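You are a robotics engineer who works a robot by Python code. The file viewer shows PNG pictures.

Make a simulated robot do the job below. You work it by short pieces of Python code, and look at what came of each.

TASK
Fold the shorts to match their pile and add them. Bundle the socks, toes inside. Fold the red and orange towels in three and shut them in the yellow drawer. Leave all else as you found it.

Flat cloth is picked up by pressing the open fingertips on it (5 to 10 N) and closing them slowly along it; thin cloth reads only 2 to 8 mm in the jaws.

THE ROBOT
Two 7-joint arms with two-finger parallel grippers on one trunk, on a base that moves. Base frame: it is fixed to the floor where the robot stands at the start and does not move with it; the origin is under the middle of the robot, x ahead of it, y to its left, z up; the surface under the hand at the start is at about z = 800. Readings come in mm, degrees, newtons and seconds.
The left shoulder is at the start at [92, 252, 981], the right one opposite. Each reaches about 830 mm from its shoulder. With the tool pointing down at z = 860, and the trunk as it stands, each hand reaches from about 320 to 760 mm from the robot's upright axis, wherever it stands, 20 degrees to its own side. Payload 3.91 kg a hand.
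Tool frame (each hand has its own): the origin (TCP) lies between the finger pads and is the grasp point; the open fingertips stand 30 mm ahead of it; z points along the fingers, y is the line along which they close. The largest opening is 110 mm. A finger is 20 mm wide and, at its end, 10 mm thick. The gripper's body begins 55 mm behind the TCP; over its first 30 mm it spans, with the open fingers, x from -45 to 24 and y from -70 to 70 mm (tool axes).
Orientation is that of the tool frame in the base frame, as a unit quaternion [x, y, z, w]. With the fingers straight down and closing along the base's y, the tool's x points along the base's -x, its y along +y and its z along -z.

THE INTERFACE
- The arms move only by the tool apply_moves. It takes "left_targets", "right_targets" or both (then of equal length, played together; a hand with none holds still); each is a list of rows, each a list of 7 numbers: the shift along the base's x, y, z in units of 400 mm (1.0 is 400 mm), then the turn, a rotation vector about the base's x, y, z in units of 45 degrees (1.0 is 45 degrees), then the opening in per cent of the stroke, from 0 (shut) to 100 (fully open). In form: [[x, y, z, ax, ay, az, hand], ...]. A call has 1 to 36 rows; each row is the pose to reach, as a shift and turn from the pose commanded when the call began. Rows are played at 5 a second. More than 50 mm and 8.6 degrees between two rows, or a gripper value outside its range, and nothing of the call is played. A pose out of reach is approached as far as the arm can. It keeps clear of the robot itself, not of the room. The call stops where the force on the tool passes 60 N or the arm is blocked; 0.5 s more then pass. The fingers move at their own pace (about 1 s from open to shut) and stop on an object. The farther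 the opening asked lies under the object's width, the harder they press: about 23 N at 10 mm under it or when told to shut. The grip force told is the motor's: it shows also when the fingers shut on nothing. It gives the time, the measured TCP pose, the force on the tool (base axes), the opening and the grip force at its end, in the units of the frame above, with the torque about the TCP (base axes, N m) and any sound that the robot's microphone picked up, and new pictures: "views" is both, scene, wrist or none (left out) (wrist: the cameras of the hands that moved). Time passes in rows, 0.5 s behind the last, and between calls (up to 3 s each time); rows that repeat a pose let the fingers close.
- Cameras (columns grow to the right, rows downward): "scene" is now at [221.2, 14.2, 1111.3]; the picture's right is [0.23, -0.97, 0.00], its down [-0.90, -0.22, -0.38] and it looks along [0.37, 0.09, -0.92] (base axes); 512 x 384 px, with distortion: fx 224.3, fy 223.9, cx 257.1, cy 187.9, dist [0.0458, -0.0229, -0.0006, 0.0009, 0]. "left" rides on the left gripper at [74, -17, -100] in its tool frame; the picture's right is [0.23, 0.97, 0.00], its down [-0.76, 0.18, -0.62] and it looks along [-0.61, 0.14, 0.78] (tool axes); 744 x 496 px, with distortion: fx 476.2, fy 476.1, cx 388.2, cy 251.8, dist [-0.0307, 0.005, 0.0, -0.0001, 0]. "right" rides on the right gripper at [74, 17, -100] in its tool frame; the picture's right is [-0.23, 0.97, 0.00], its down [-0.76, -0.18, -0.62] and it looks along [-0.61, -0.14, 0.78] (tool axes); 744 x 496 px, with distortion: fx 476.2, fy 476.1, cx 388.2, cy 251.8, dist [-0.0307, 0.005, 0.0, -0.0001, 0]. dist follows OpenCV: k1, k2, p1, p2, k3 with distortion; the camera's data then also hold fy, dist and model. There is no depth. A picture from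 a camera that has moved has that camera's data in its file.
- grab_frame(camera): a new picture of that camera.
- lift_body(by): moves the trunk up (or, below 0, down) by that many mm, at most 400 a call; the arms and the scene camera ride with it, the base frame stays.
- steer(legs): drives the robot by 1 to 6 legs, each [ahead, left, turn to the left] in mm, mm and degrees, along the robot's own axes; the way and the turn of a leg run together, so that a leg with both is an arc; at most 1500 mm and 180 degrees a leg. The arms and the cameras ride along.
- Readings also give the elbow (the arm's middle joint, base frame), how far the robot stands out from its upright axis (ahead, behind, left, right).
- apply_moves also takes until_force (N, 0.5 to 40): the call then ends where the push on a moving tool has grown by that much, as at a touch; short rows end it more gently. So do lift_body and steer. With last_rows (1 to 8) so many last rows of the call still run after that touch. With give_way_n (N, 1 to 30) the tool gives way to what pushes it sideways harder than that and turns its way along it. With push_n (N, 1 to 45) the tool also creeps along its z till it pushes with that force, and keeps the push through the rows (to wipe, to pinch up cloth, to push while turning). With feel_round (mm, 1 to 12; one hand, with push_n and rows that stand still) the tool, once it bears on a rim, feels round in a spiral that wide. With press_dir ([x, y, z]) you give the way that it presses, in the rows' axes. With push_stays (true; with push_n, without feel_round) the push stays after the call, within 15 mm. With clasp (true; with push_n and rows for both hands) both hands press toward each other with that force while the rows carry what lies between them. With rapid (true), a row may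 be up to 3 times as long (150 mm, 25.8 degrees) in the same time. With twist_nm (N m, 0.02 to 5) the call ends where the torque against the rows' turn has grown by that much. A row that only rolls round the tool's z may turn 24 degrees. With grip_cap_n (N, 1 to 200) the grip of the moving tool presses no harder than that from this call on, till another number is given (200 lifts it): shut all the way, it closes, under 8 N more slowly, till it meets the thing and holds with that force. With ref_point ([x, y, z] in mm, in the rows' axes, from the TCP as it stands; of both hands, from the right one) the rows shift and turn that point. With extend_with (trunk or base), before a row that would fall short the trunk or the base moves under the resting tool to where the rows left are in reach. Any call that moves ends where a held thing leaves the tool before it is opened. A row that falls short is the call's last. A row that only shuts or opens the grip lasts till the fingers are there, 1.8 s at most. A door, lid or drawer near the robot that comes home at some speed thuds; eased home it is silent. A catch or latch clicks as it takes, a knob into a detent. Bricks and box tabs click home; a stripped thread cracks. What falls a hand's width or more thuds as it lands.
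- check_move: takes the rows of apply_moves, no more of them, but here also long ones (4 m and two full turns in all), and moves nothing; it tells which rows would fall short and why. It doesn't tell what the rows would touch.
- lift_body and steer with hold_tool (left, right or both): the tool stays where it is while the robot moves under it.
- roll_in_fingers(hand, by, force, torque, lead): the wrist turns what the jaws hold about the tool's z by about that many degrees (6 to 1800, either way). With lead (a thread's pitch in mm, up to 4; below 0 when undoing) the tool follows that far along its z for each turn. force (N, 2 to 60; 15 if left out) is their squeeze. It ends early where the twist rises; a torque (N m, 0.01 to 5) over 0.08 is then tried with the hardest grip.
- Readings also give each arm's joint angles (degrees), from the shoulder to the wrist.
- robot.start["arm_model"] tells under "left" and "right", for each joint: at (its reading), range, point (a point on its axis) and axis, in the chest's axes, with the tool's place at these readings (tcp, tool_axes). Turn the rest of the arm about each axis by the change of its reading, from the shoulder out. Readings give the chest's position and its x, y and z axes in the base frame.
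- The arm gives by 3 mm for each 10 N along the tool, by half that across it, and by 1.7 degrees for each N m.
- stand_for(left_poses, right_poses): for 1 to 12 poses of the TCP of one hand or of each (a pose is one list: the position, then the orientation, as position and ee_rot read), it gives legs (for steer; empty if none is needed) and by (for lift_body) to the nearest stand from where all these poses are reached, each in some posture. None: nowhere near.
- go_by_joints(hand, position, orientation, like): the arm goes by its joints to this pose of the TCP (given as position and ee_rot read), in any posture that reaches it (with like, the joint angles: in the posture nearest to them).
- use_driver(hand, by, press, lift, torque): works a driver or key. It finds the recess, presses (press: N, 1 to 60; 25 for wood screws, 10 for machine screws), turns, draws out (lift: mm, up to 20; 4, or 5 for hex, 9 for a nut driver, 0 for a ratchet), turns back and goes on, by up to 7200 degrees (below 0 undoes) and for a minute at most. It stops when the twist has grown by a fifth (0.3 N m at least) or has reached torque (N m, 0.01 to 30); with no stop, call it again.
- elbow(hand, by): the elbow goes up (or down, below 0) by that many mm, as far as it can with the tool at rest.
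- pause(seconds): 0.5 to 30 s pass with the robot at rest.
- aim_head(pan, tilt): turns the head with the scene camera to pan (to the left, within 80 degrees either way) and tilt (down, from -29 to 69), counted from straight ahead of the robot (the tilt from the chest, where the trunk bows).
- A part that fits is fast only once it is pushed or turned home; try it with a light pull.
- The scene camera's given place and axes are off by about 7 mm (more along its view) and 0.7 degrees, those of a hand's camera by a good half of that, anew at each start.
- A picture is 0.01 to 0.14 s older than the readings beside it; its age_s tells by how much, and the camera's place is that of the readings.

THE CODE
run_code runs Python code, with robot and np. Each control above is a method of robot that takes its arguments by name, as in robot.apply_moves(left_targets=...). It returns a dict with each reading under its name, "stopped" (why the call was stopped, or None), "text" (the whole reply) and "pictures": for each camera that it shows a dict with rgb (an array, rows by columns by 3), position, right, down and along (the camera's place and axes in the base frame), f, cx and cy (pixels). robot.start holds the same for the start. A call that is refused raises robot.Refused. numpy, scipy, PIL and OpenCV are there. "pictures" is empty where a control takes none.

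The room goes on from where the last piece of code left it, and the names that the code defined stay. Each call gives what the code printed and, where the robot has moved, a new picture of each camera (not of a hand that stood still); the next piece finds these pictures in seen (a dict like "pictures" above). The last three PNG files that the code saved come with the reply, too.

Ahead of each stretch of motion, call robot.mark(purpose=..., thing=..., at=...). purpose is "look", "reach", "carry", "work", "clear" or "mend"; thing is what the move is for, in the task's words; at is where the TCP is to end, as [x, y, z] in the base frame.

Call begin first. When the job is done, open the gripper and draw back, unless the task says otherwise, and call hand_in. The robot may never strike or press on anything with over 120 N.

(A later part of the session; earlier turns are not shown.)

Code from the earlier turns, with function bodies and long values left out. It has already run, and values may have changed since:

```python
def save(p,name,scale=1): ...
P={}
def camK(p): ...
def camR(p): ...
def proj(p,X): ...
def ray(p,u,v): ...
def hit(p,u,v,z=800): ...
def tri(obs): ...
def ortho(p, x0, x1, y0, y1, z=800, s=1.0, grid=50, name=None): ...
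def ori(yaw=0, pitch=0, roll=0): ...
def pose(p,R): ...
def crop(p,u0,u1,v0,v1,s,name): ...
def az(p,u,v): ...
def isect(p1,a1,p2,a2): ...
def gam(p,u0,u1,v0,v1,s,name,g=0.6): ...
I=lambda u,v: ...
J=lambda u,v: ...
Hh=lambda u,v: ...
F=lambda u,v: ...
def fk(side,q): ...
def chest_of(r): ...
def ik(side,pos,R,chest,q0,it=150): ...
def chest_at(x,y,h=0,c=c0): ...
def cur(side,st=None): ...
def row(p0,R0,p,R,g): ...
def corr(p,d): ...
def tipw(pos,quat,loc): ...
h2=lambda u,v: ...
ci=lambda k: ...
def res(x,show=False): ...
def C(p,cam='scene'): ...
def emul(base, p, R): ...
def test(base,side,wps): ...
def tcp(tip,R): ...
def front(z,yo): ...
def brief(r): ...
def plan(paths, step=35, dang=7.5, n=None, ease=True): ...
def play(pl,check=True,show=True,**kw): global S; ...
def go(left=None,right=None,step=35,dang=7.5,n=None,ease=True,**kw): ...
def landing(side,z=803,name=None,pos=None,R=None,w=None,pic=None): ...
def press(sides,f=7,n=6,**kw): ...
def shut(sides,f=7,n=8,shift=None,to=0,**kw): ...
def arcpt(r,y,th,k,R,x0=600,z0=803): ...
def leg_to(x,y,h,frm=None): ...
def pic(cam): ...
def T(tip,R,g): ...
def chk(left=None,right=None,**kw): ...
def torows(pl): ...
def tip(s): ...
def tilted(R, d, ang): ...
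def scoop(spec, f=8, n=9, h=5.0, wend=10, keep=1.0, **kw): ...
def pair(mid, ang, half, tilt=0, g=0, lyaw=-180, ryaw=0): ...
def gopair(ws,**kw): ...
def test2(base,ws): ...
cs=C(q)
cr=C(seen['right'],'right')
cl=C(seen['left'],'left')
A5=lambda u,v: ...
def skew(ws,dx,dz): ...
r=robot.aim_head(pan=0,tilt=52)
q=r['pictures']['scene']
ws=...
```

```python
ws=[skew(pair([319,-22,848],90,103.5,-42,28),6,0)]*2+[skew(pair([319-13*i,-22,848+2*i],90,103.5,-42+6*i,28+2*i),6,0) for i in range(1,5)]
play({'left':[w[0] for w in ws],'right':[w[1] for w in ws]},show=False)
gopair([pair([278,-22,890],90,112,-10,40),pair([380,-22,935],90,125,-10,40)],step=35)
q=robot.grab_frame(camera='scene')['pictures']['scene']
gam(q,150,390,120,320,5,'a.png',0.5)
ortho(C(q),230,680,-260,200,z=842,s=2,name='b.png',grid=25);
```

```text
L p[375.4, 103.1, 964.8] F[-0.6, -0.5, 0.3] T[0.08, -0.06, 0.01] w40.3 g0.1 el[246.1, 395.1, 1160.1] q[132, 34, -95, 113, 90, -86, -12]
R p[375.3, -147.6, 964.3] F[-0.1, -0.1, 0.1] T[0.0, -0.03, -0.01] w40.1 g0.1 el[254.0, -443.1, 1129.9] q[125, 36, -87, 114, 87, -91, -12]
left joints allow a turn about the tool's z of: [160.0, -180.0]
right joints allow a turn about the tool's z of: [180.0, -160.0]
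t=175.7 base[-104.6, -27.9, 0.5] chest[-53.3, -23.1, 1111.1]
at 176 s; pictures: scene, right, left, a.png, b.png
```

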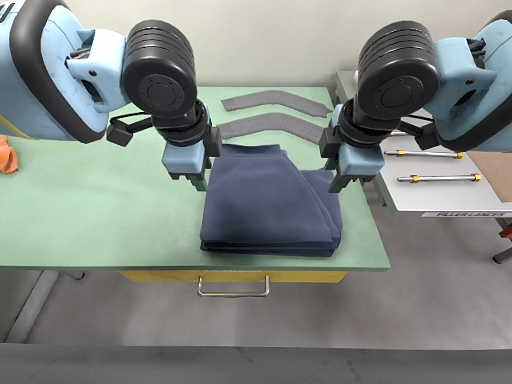

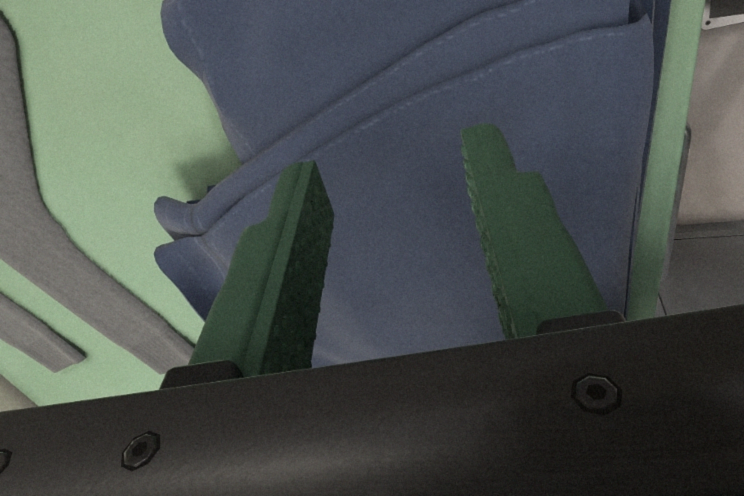

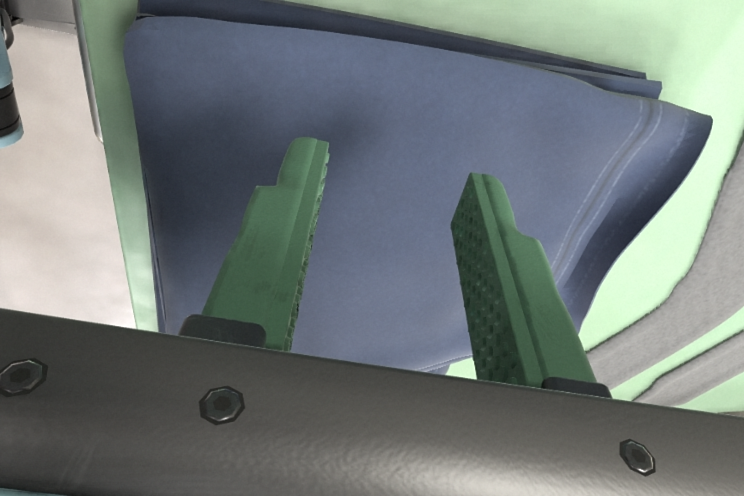

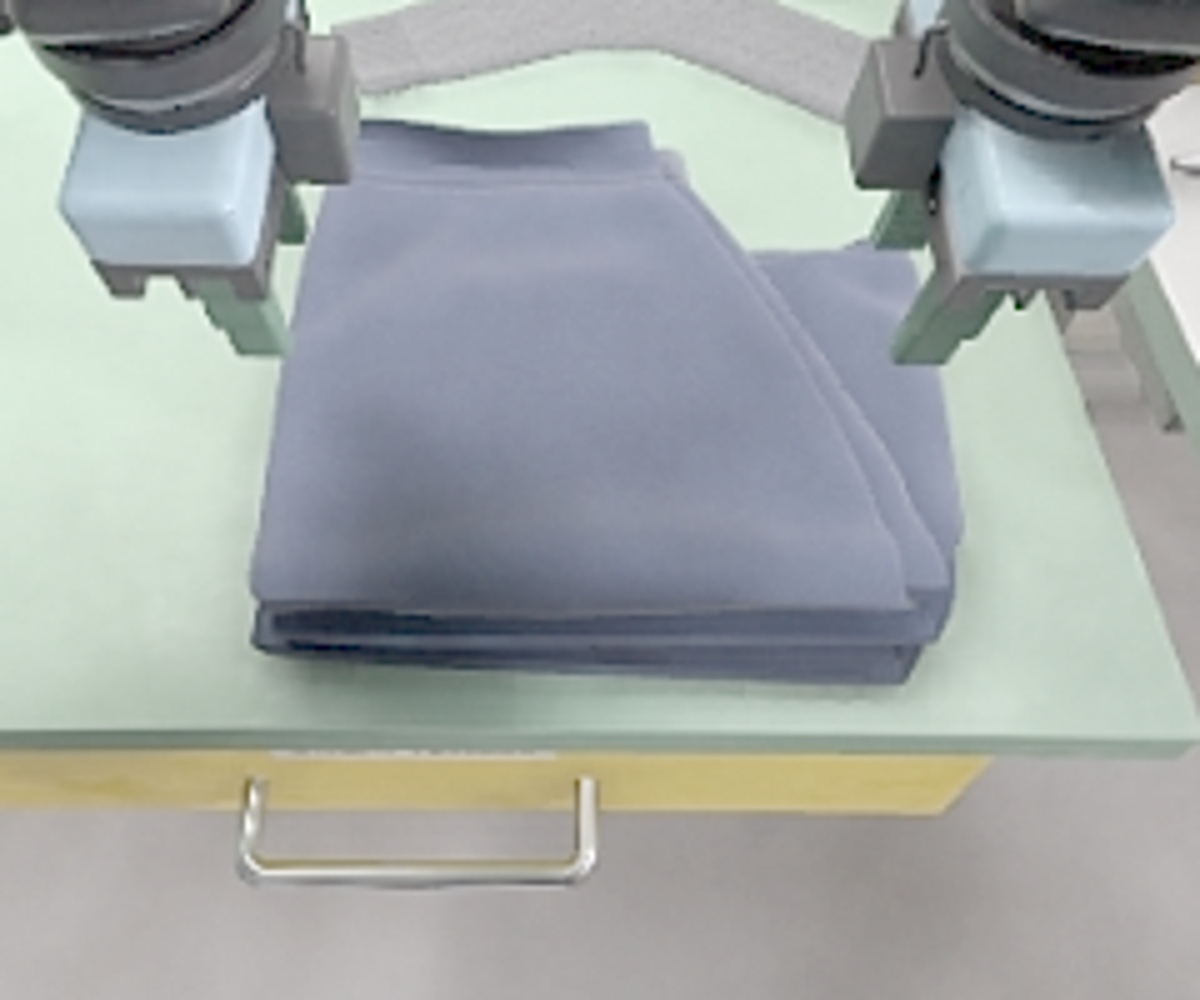

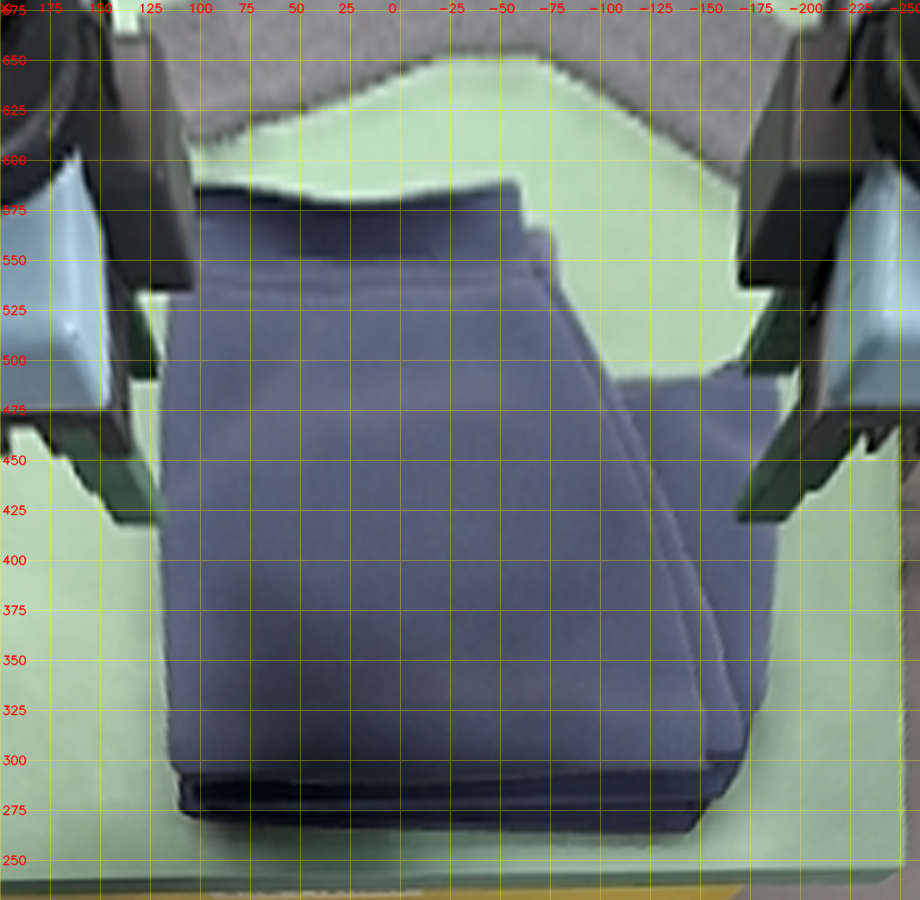

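```python
P['pileL']=seen['left'];P['pileR']=seen['right']
print('lip',tri([(C(seen['right'],'right'),156,252),(C(seen['scene']),150+645/5,120+122/5)]),tri([(C(seen['left'],'left'),711,118),(C(seen['scene']),217.5,144.5)]))
robot.mark(purpose="work",thing="shorts, smooth the waistband",at=[542,25,866])
go(left=[T([480,40,880],ori(-90,0),25),T([515,25,850],ori(-90,0),22),T([542,25,844],ori(-90,0),22)],
   right=[T([440,-185,940],ori(50,0),50),T([480,-205,935],ori(25,0),55),T([500,-215,930],ori(10,0),55)],step=35,show=False)
press(['left'],f=5,n=5)
robot.mark(purpose="reach",thing="socks",at=[825,112,930])
go(left=[T([545,35,885],ori(-80,0),35),T([565,135,905],ori(22,0),55)],right=[T([510,-218,922],ori(0,0),55),T([548,-222,905],ori(-25,0),55)],step=40,dang=8.2,show=False)
S=robot.steer(legs=[leg_to(150,-48,-3)]);brief(S)
q=S['pictures']['scene'];ortho(C(q),420,980,-320,220,z=804,s=2,name='a.png',grid=25);
```

```text
lip (array([575.9, -58.4, 848.5]), [[-2.5, 1.6], [0.0, 0.7]]) (array([578.7, 113.7, 843.4]), [[2.0, 0.9], [-0.0, 0.4]])
L p[542.0, 24.5, 868.8] F[-0.5, 0.5, 5.8] T[-0.05, 0.02, 0.0] w21.6 g0.1 el[294.8, 204.9, 1088.0] q[118, 0, -96, 43, 94, -84, -48]
R p[499.3, -214.5, 960.0] F[-0.4, 0.4, 0.1] T[-0.06, -0.05, 0.0] w55.0 g0.0 el[268.0, -417.0, 1124.9] q[124, 31, -88, 77, 93, -94, 37]
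left joints allow a turn about the tool's z of: [120.0, -220.0]
t=179.9 base[-104.5, -27.9, 0.5] chest[-53.7, -23.1, 1111.5]
L p[828.6, 74.3, 932.1] F[-0.5, 0.3, 0.2] T[-0.04, -0.07, 0.0] w55.6 g0.1 el[564.2, 233.8, 1123.0] q[124, 13, -96, 47, 96, -89, 55]
R p[789.8, -281.1, 934.3] F[0.2, -0.1, -0.1] T[0.01, 0.03, 0.0] w55.0 g0.1 el[515.2, -423.0, 1116.1] q[122, 24, -90, 60, 91, -92, 62]
t=185.8 base[151.2, -42.8, -2.9] chest[201.6, -46.1, 1112.6]
at 186 s; pictures: scene, right, left, a.png
```

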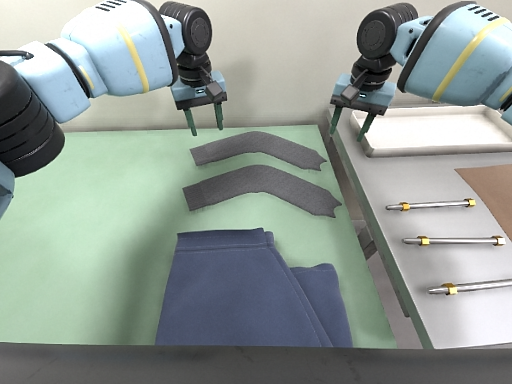

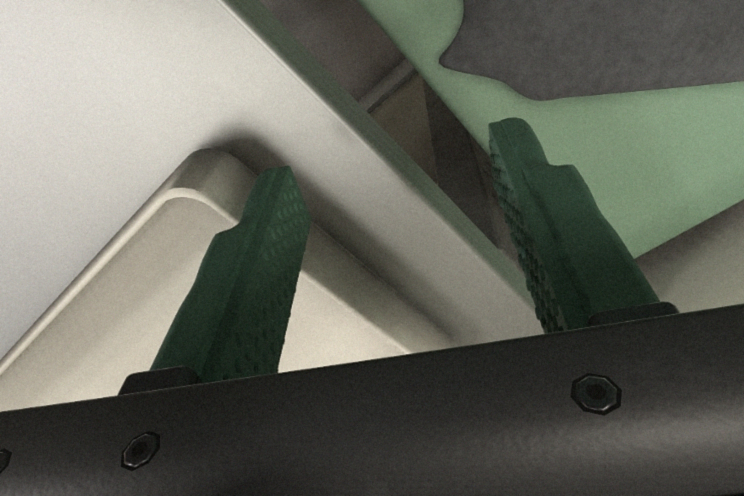

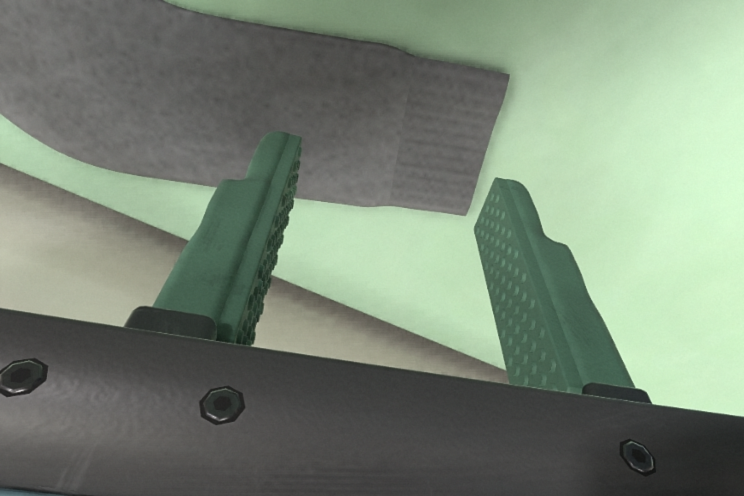

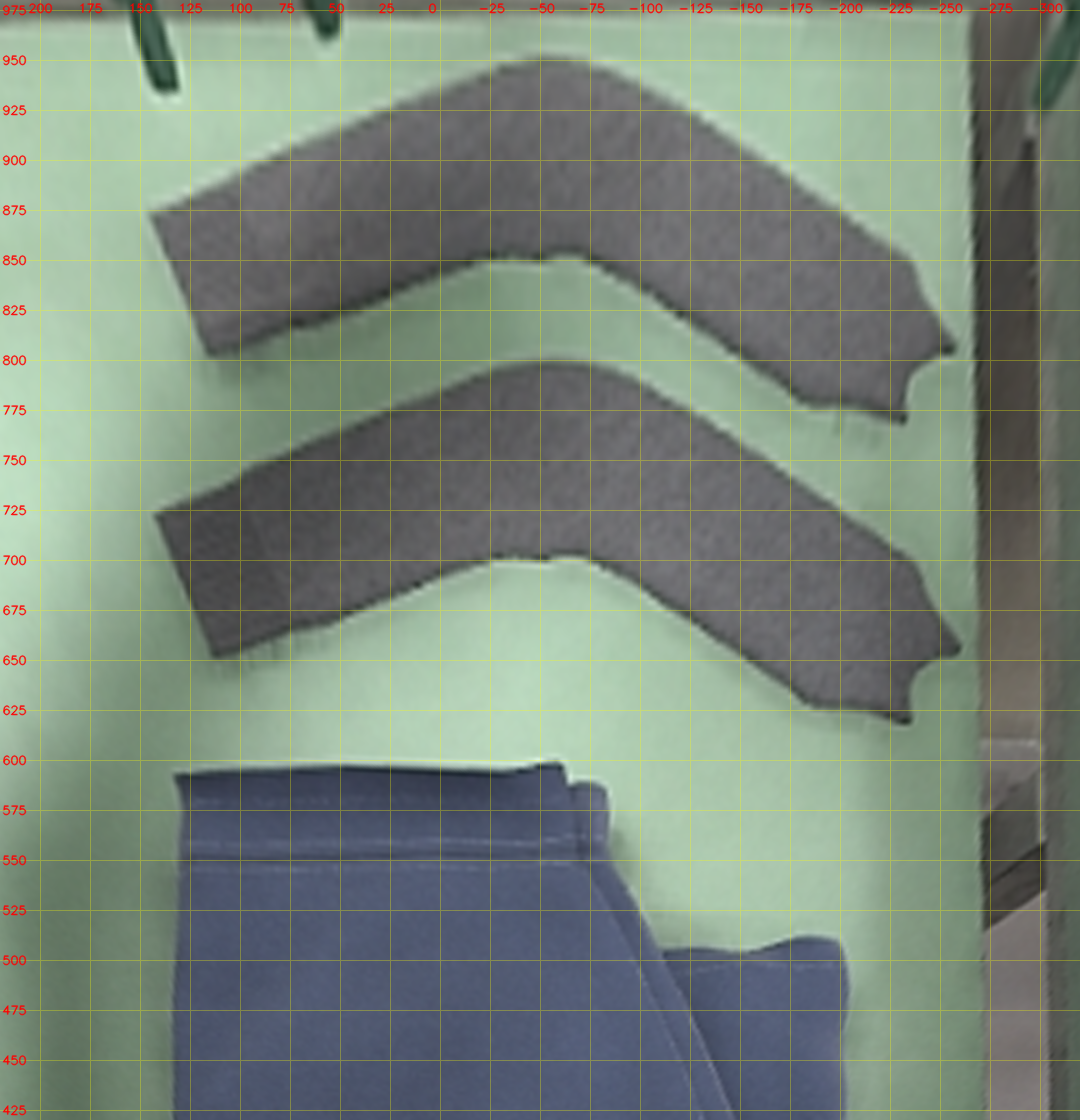

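```python
print('grey table corner',tri([(C(P['mR'],'right'),299,207),(C(P['i']),394.5,103.5),(C(P['l']),238,185.5)]))
dL=np.array([.39,-.92,0]);dR=np.array([.5,.865,0])
cL=np.array([837.5,130,0])+17*dL; cR=np.array([791,-241,0])+22*dR
RL=tilted(ori(23),dL,4);RR=tilted(ori(-30),dR,4)
robot.mark(purpose="reach",thing="far sock, cuff and toe",at=[float(cL[0]),float(cL[1]),835])
go(left=[T(cL+[0,0,835],RL,42)],right=[T(cR+[0,0,835],RR,44)])
landing('right',801,'a.png',pos=tcp(cR+[0,0,802],RR),pic=robot.grab_frame(camera='right')['pictures']['right']);landing('left',801,'b.png',pos=tcp(cL+[0,0,802],RL),pic=robot.grab_frame(camera='left')['pictures']['left']);
```

```text
grey table corner (array([ 365.1, -299.1,  855. ]), [[1.1, -0.2], [-0.5, 0.3], [0.5, -0.5]])
L p[843.0, 116.3, 865.5] F[-0.1, 0.0, 0.7] T[0.0, -0.01, 0.0] w43.9 g0.0 el[561.0, 260.8, 1083.8] q[117, 18, -94, 46, 94, -81, 54]
R p[800.2, -223.7, 865.1] F[-0.1, 0.2, -0.1] T[-0.02, 0.0, 0.01] w43.0 g0.0 el[527.1, -387.1, 1075.1] q[115, 18, -89, 56, 88, -83, 65]
left joints allow a turn about the tool's z of: [220.0, -120.0]
right joints allow a turn about the tool's z of: [100.0, -230.0]
t=187.2 base[151.5, -42.8, -2.9] chest[201.2, -46.0, 1112.7]
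at 187 s; pictures: scene, right, left, a.png, b.png
```

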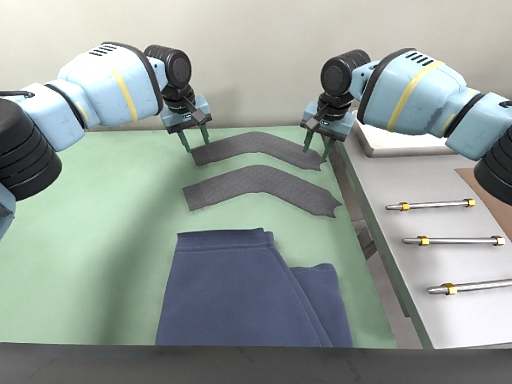

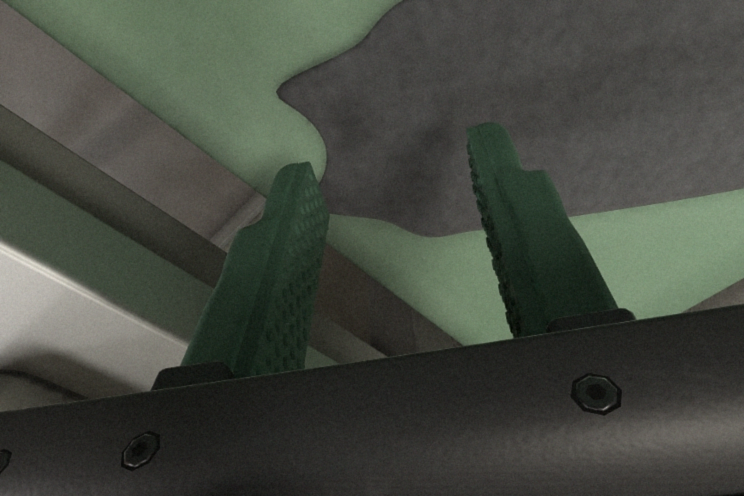

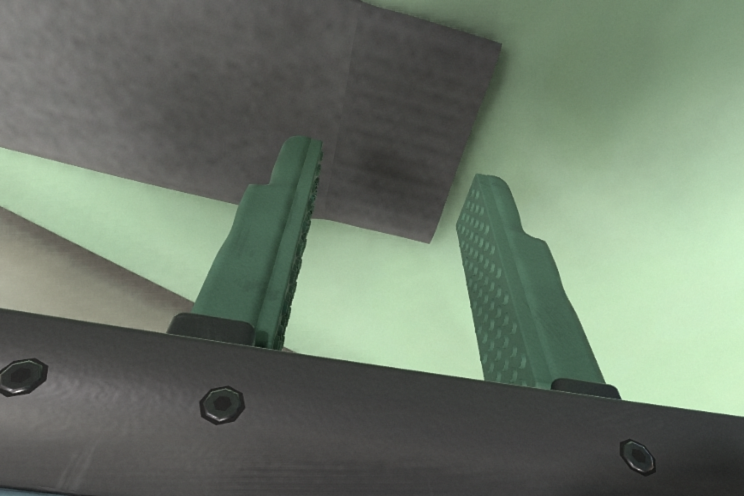

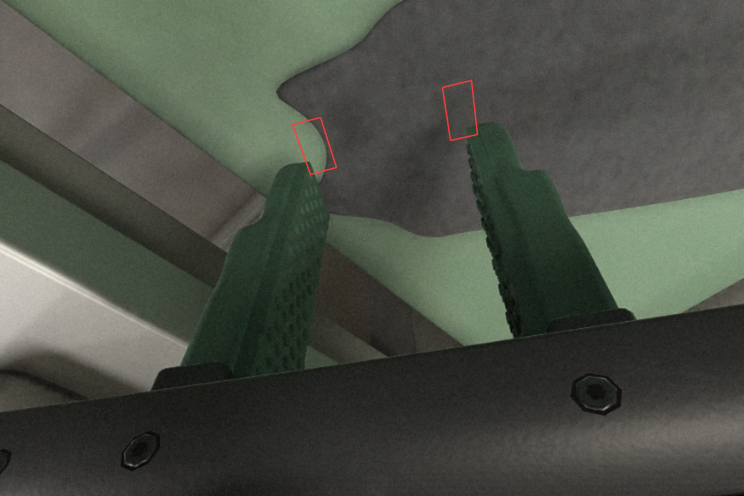

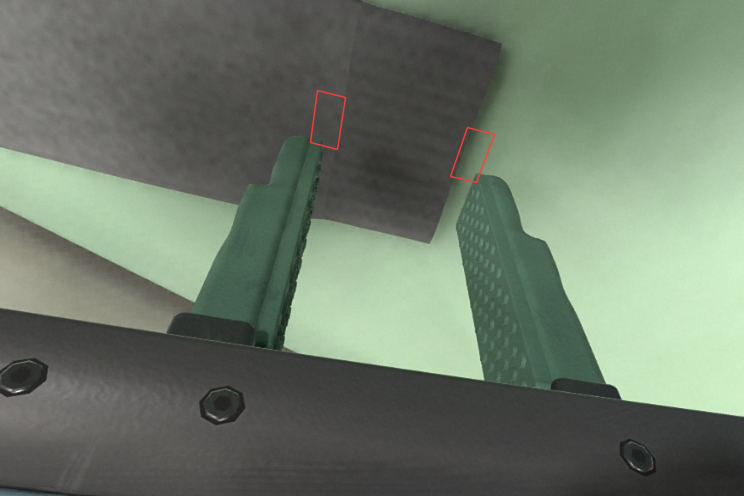

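```python
cL=cL-2*dL;cR=cR-4*dR
go(left=[T(cL+[0,0,811],RL,42)],right=[T(cR+[0,0,811],RR,44)],n=2,show=False)
press(['left','right'],f=7,n=5)
scoop({'left':dL,'right':dR},f=7,h=3.6,wend=9,n=7)
```

```text
L p[842.2, 118.2, 832.4] F[-0.2, 0.6, 4.6] T[0.11, 0.03, 0.0] w40.9 g0.1 el[560.1, 254.1, 1065.2] q[113, 17, -94, 43, 92, -79, 53]
R p[799.4, -226.5, 832.5] F[-0.5, -0.3, 9.5] T[-0.25, 0.05, 0.01] w43.0 g0.0 el[524.0, -386.8, 1057.1] q[111, 18, -89, 55, 86, -80, 64]
left joints allow a turn about the tool's z of: [220.0, -120.0]
right joints allow a turn about the tool's z of: [110.0, -230.0]
t=189.5 base[151.6, -42.8, -2.9] chest[200.0, -45.9, 1112.5]
L p[847.4, 104.9, 832.0] F[-2.6, 1.4, 8.2] T[0.06, 0.02, 0.03] w3.6 g15.2 el[556.9, 265.9, 1058.2] q[112, 19, -90, 46, 94, -74, 52]
R p[806.1, -215.0, 831.6] F[-2.0, -3.1, 5.2] T[-0.13, -0.01, -0.04] w3.8 g17.5 el[519.9, -396.0, 1047.9] q[110, 19, -86, 57, 87, -75, 64]
left joints allow a turn about the tool's z of: [220.0, -120.0]
right joints allow a turn about the tool's z of: [110.0, -230.0]
t=191.8 base[151.5, -42.8, -2.9] chest[199.6, -46.2, 1112.5]
at 192 s; pictures: scene, right, left
```

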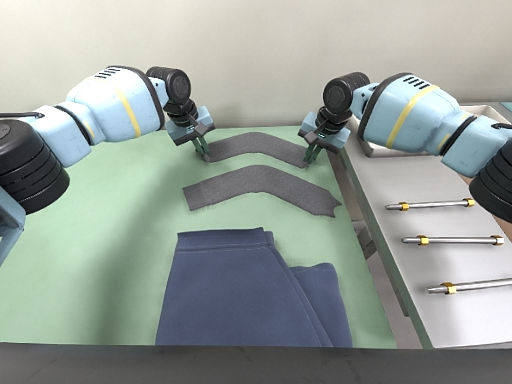

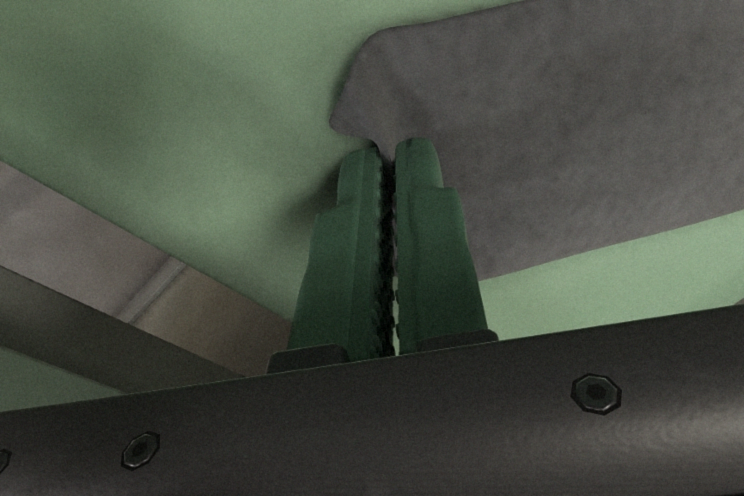

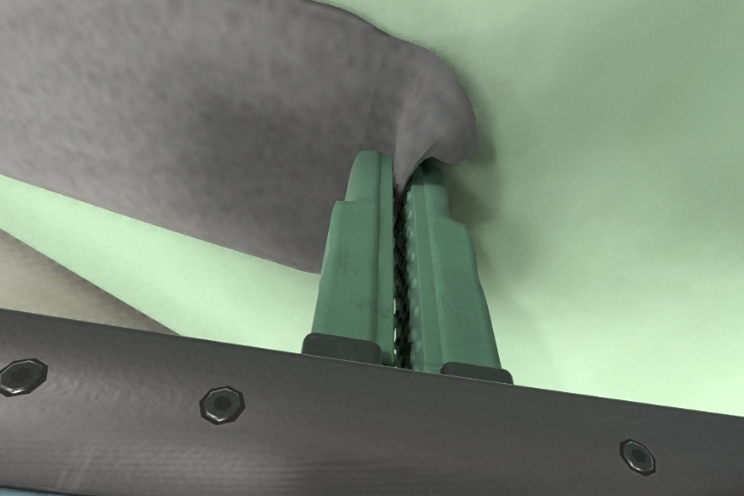

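```python
tl,tr=tip('left'),tip('right');Rl,Rr=cur('left')[1],cur('right')[1]
offs=[(-2,0,55),(-16,0,112),(-68,-1,95),(-118,-2,56),(-150,-2.5,13)]
robot.mark(purpose="carry",thing="sock onto its mate",at=[697,102,845])
go(left=[T(tl+o,Rl,0) for o in offs],right=[T(tr+o,Rr,0) for o in offs],step=25)
q=robot.grab_frame(camera='scene')['pictures']['scene'];ortho(C(q),550,900,-320,220,z=806,s=2.4,name='a.png',grid=25);
```

```text
L p[697.4, 103.0, 841.6] F[-0.3, 0.0, 0.2] T[0.0, -0.03, 0.01] w3.6 g15.1 el[508.9, 387.9, 1069.2] q[113, 41, -93, 99, 85, -72, 83]
R p[656.1, -217.0, 840.8] F[-0.1, 0.1, 0.0] T[0.0, -0.02, 0.0] w3.8 g17.4 el[463.9, -503.9, 1047.9] q[108, 40, -88, 104, 80, -76, 91]
left joints allow a turn about the tool's z of: [250.0, -90.0]
right joints allow a turn about the tool's z of: [80.0, -260.0]
t=195.0 base[151.6, -42.8, -2.9] chest[201.3, -46.3, 1112.5]
at 195 s; pictures: scene, right, left, a.png
```

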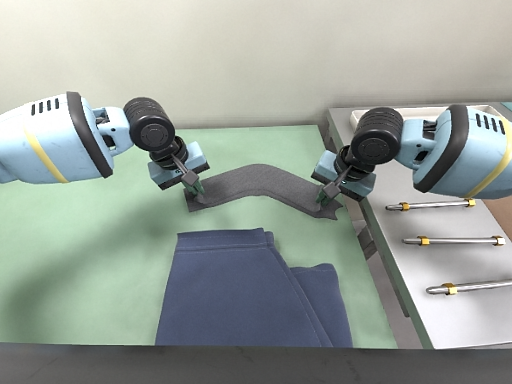

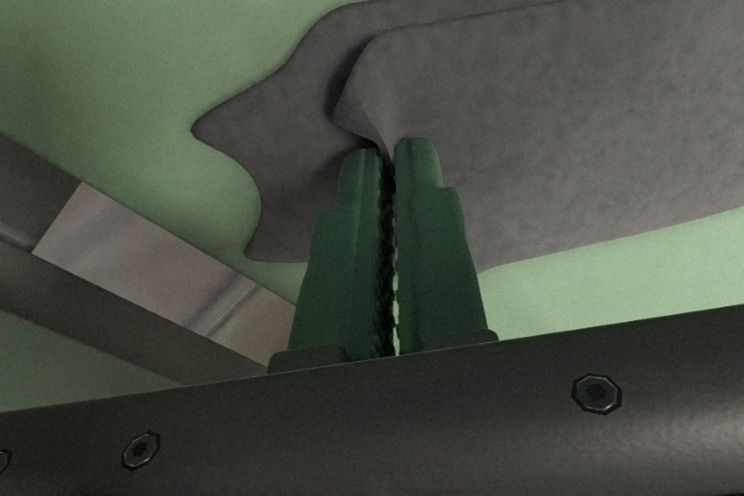

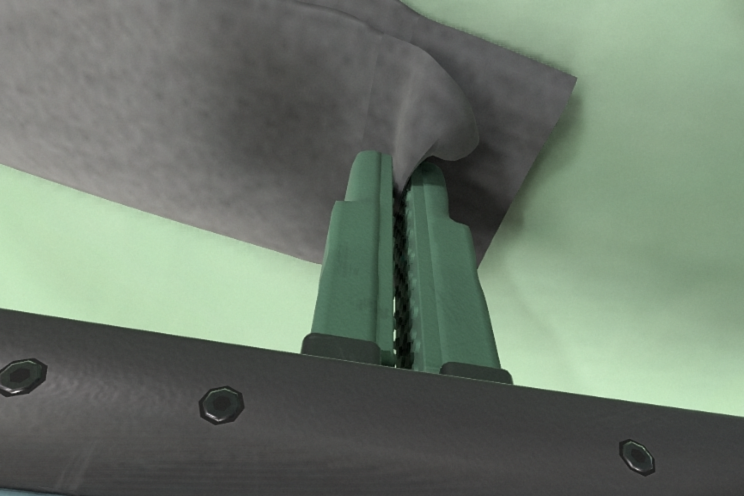

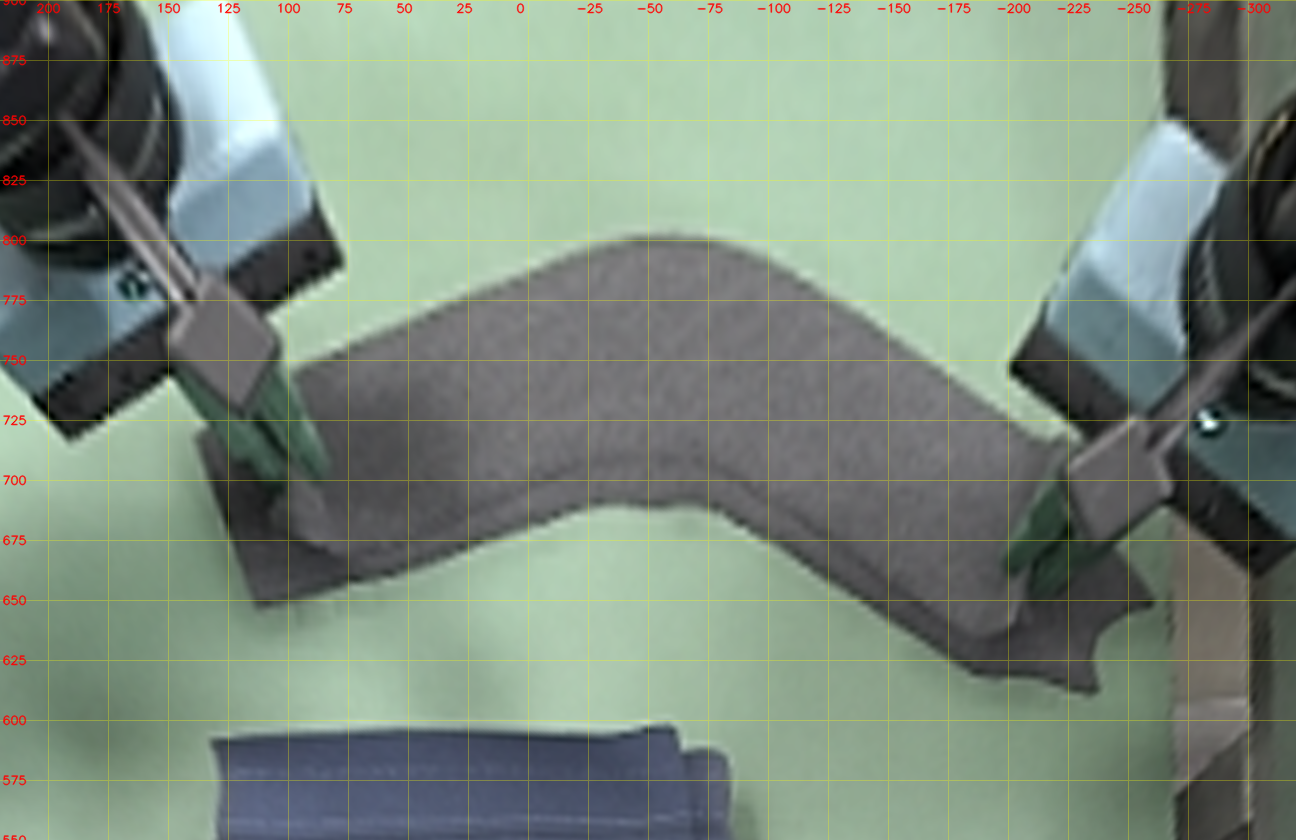

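```python
cr=C(seen['right'],'right');cl=C(seen['left'],'left')
notch=hit(cr,259,190,803);pa=hit(cr,191,130,803);pb=hit(cr,245,260,803);c1=hit(cl,577,77,803);c2=hit(cl,480,264,803)
print(notch,pa,pb,c1,c2,tip('right'),tip('left'))
tl,tr=tip('left')+[-8,0,0],tip('right')+[-7,-2,0]
go(left=[T(tl,Rl,0)],right=[T(tr,Rr,0)],n=2,show=False)
# open with the inner fingers staying where they are
oR=float((tr-notch)@dR)+7; oL=float((tl-(c1+c2)/2)@dL)+6; print(oR,oL)
wR=round(oR+4);wL=round(oL+4)
cR=tr-dR*(oR-wR/2);cL=tl-dL*(oL-wL/2)
RL=tilted(ori(23),dL,6);RR=tilted(ori(-30),dR,6)
robot.mark(purpose="reach",thing="both socks, toes and cuffs",at=[float(cR[0]),float(cR[1]),835])
go(left=[T([cL[0],cL[1],816],RL,wL)],right=[T([cR[0],cR[1],816],RR,wR)],n=4)
landing('right',801,'a.png',pic=robot.grab_frame(camera='right')['pictures']['right']);landing('left',801,'b.png',pic=robot.grab_frame(camera='left')['pictures']['left']);
```

```text
[ 635.7 -245.   803. ] [ 610.4 -242.3  803. ] [ 648.5 -268.4  803. ] [645.5 117.7 803. ] [709.3 140.6 803. ] [ 659.1 -211.9  811.4] [699.6  97.7 812.1]
42.127253000218936 40.46646761146195
L p[683.6, 117.6, 845.2] F[0.3, -0.4, 0.2] T[0.06, 0.04, -0.01] w44.1 g0.1 el[508.1, 391.0, 1075.0] q[114, 42, -94, 101, 85, -77, 86]
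R p[641.5, -233.6, 846.2] F[-0.1, 0.3, 0.0] T[-0.03, -0.01, 0.01] w46.2 g0.2 el[462.9, -507.0, 1060.0] q[110, 41, -90, 106, 81, -80, 92]
left joints allow a turn about the tool's z of: [250.0, -80.0]
right joints allow a turn about the tool's z of: [80.0, -260.0]
t=197.0 base[151.6, -42.8, -2.9] chest[201.1, -45.9, 1113.3]
at 197 s; pictures: scene, right, left, a.png, b.png
```

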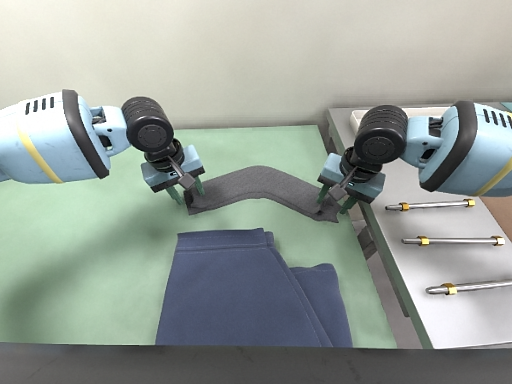

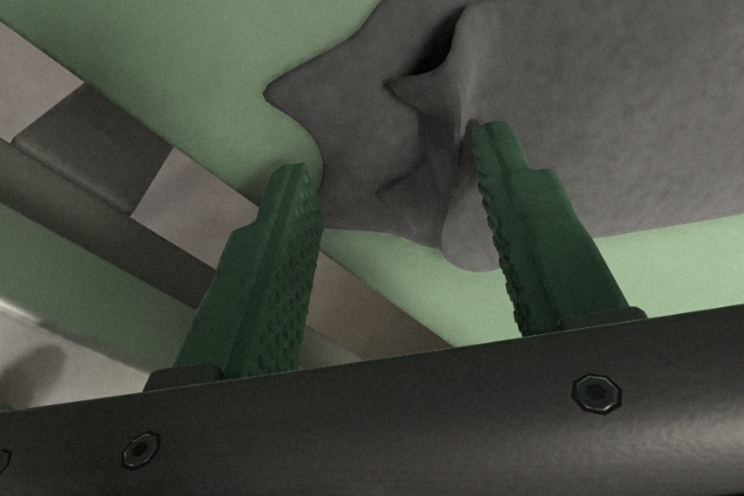

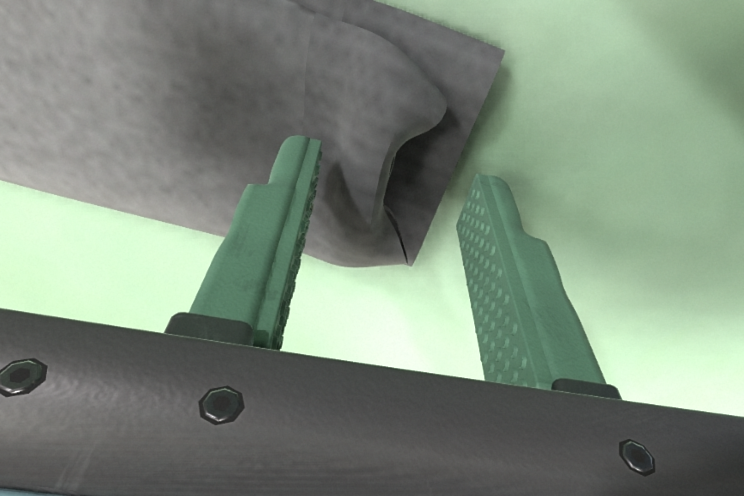

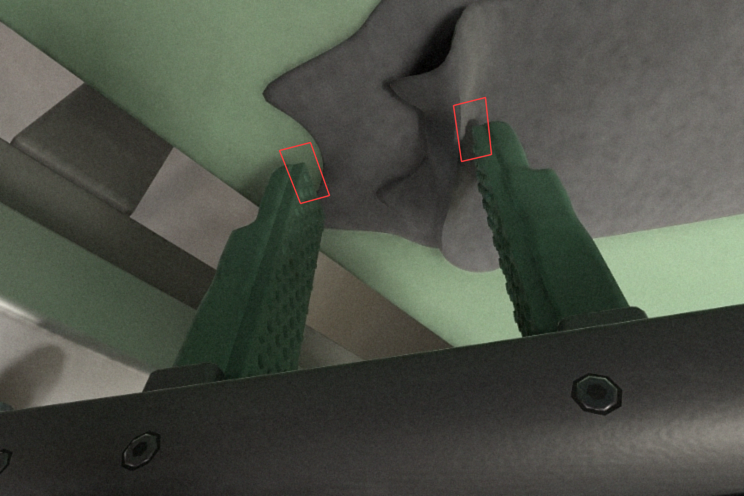

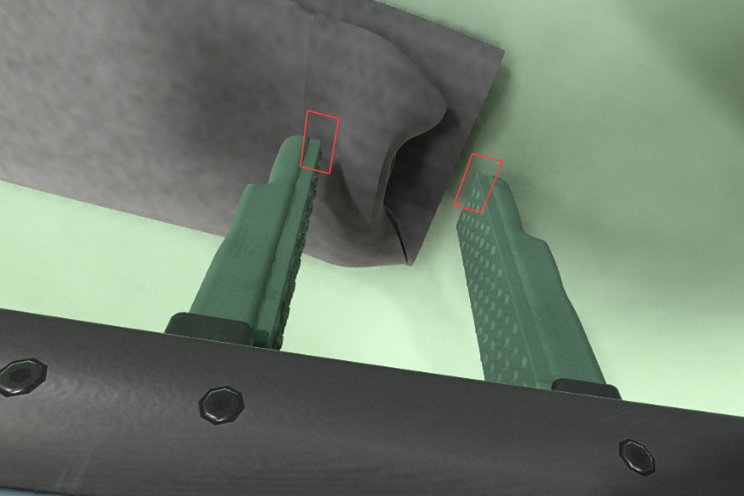

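```python
cR=cR+2*dR;cL=cL+[4,1,0]+1*dL
go(left=[T([cL[0],cL[1],809],RL,48)],right=[T([cR[0],cR[1],809],RR,53)],n=2,show=False)
press(['left','right'],f=8,n=4)
scoop({'left':dL,'right':dR},f=8,h=5.,wend=11,n=7)
```

```text
L p[687.7, 117.5, 833.5] F[-0.2, 0.7, 8.0] T[0.18, 0.03, 0.0] w47.0 g0.0 el[510.1, 387.0, 1069.1] q[113, 41, -95, 99, 84, -76, 84]
R p[641.5, -230.8, 833.6] F[-0.6, 0.2, 8.1] T[-0.24, 0.01, -0.01] w53.1 g0.0 el[464.0, -504.0, 1052.9] q[109, 40, -90, 105, 80, -80, 92]
left joints allow a turn about the tool's z of: [250.0, -90.0]
right joints allow a turn about the tool's z of: [80.0, -260.0]
t=198.8 base[151.5, -42.8, -2.9] chest[200.1, -45.9, 1113.5]
L p[692.3, 104.5, 832.5] F[-1.9, 1.1, 6.9] T[0.08, 0.01, 0.03] w6.5 g15.7 el[498.9, 399.9, 1057.9] q[110, 44, -92, 101, 83, -68, 83]
R p[649.0, -217.2, 831.9] F[-2.5, -2.7, 7.0] T[-0.09, 0.07, -0.01] w6.1 g22.9 el[453.0, -514.1, 1042.1] q[106, 42, -88, 107, 78, -72, 92]
left joints allow a turn about the tool's z of: [250.0, -90.0]
right joints allow a turn about the tool's z of: [80.0, -260.0]
t=200.8 base[151.6, -42.8, -2.9] chest[199.9, -46.1, 1113.3]
at 201 s; pictures: scene, right, left
```

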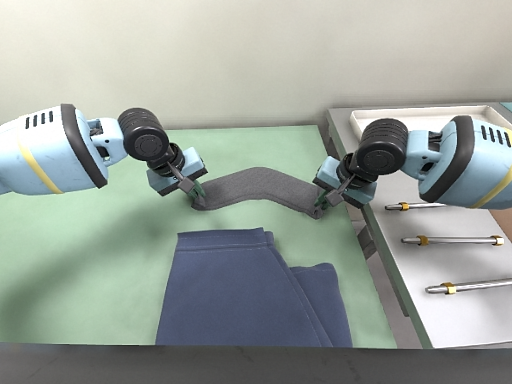

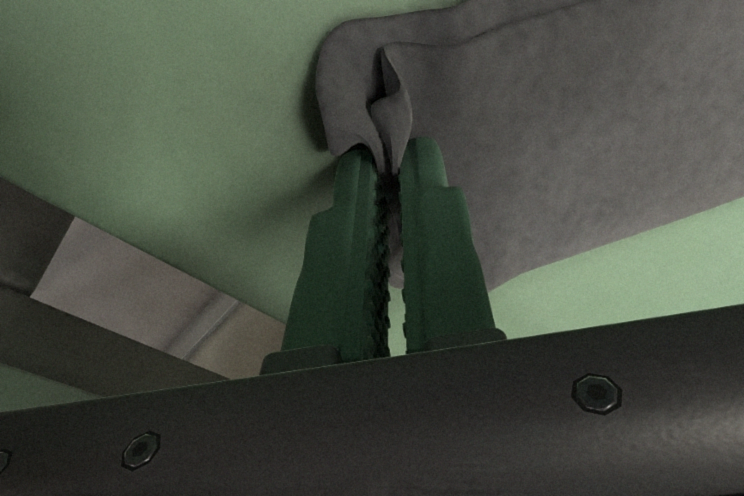

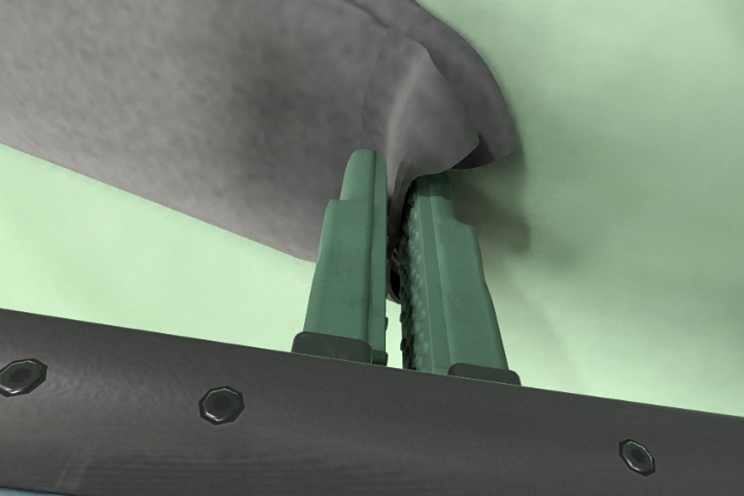

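```python
t0=tip('right');Z=np.array([0,0,1.]);Rb=ori(-30)
robot.mark(purpose="work",thing="socks, fold the toes in",at=[715,-100,852])
go(right=[T(t0+8*dR+30*Z,tilted(Rb,dR,8),0),T(t0+42*dR+52*Z,tilted(Rb,dR,-6),0),T(t0+80*dR+44*Z,tilted(Rb,dR,-18),0),T(t0+102*dR+22*Z,tilted(Rb,dR,-24),0)],step=20)
q=robot.grab_frame(camera='scene')['pictures']['scene'];ortho(C(q),550,900,-320,220,z=808,s=2.4,name='a.png',grid=25);
```

```text
L p[692.4, 104.5, 832.5] F[-2.7, 0.8, 7.6] T[0.08, 0.03, 0.05] w6.5 g15.4 el[498.9, 399.9, 1057.9] q[110, 44, -92, 101, 83, -68, 83]
R p[710.6, -110.2, 850.0] F[-0.7, 0.6, 0.0] T[-0.01, -0.12, 0.04] w5.7 g22.7 el[535.9, -263.0, 1067.2] q[114, -4, -96, 50, 86, -105, 81]
right joints allow a turn about the tool's z of: [90.0, -250.0]
t=203.3 base[151.5, -42.8, -2.9] chest[200.4, -46.1, 1113.3]
at 203 s; pictures: scene, right, a.png
```

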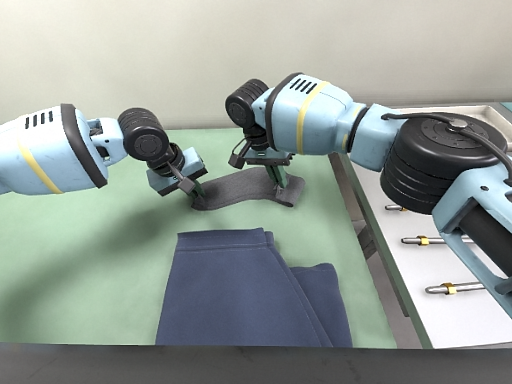

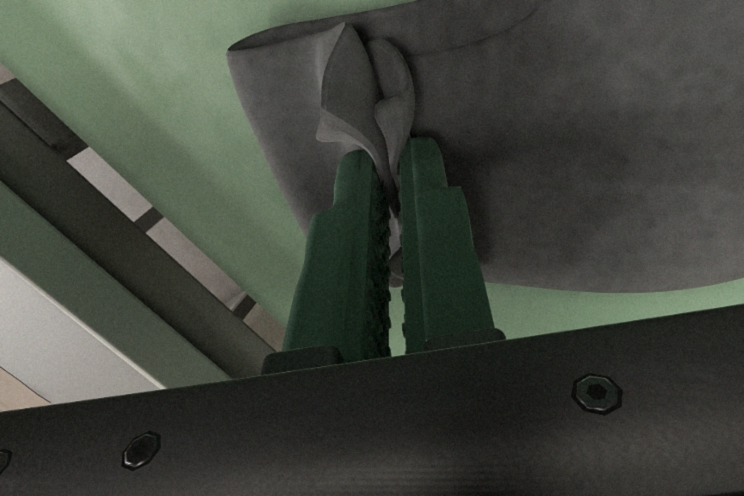

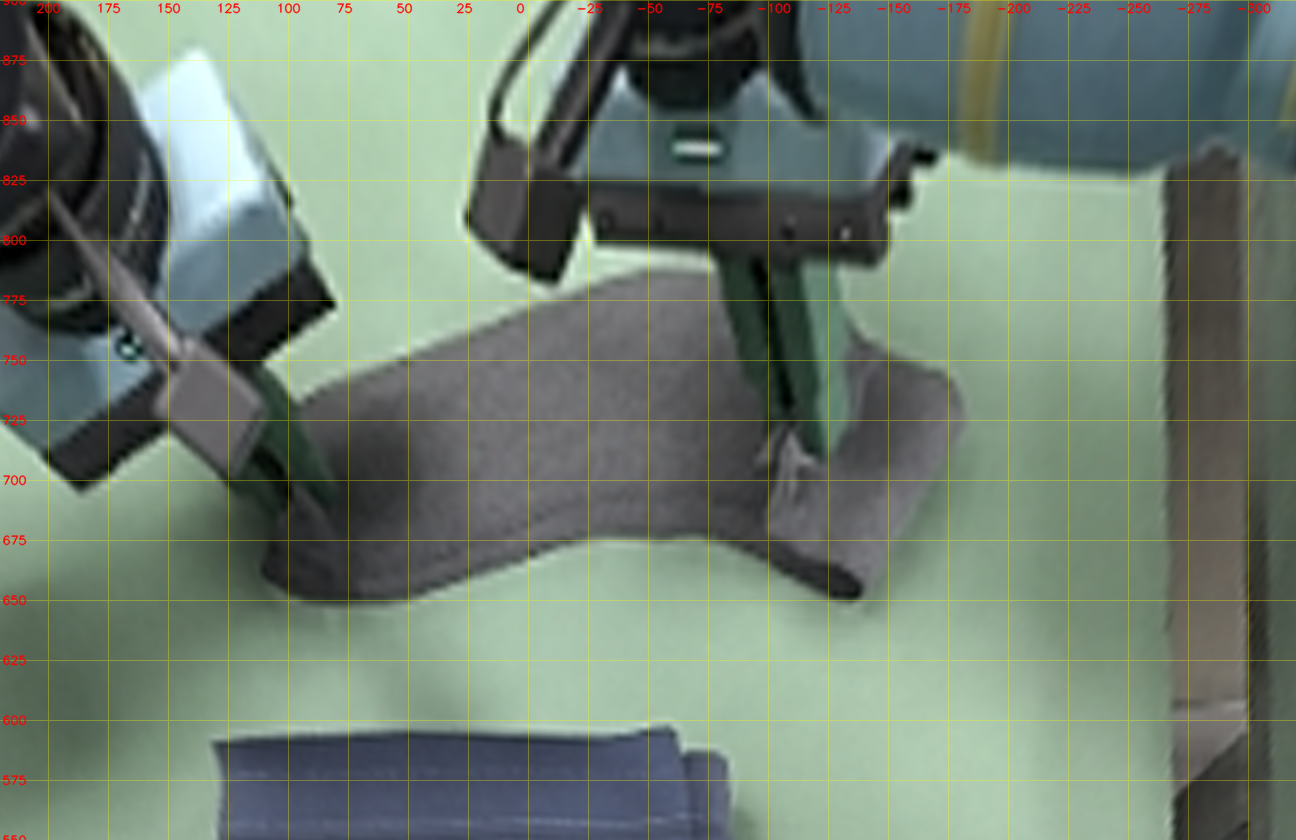

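```python
t1=tip('right')
robot.mark(purpose="clear",thing="socks, toes",at=[725,-85,870])
play({'right':[T(t1,tilted(Rb,dR,-24),20)]*2+[T(t1+11*i*dR-2*i*Z,tilted(Rb,dR,-24+5*i),20) for i in (1,2,3)]},show=False)
N1=np.array([690,-160,0.]);c=N1+14*dR
robot.mark(purpose="reach",thing="socks, toe fold",at=[float(c[0]),float(c[1]),838])
go(right=[T(t1+32*dR+24*Z,tilted(Rb,dR,-4),30),T(c+[0,0,845],tilted(Rb,dR,8),44)],step=30)
landing('right',803,'a.png',pos=tcp(c+[0,0,805],tilted(Rb,dR,8)),pic=robot.grab_frame(camera='right')['pictures']['right'])
```

```text
L p[692.4, 104.5, 832.5] F[-2.8, 1.4, 7.4] T[0.05, 0.03, 0.04] w6.5 g15.7 el[499.1, 400.1, 1056.8] q[110, 44, -92, 101, 83, -69, 83]
R p[694.8, -151.5, 874.5] F[-0.2, 0.1, 0.0] T[-0.03, -0.02, 0.0] w44.7 g0.2 el[510.0, -431.8, 1066.0] q[113, 26, -87, 90, 84, -82, 92]
right joints allow a turn about the tool's z of: [80.0, -260.0]
t=206.2 base[151.6, -42.8, -2.9] chest[200.9, -46.0, 1112.0]
at 206 s; pictures: scene, right, a.png
```

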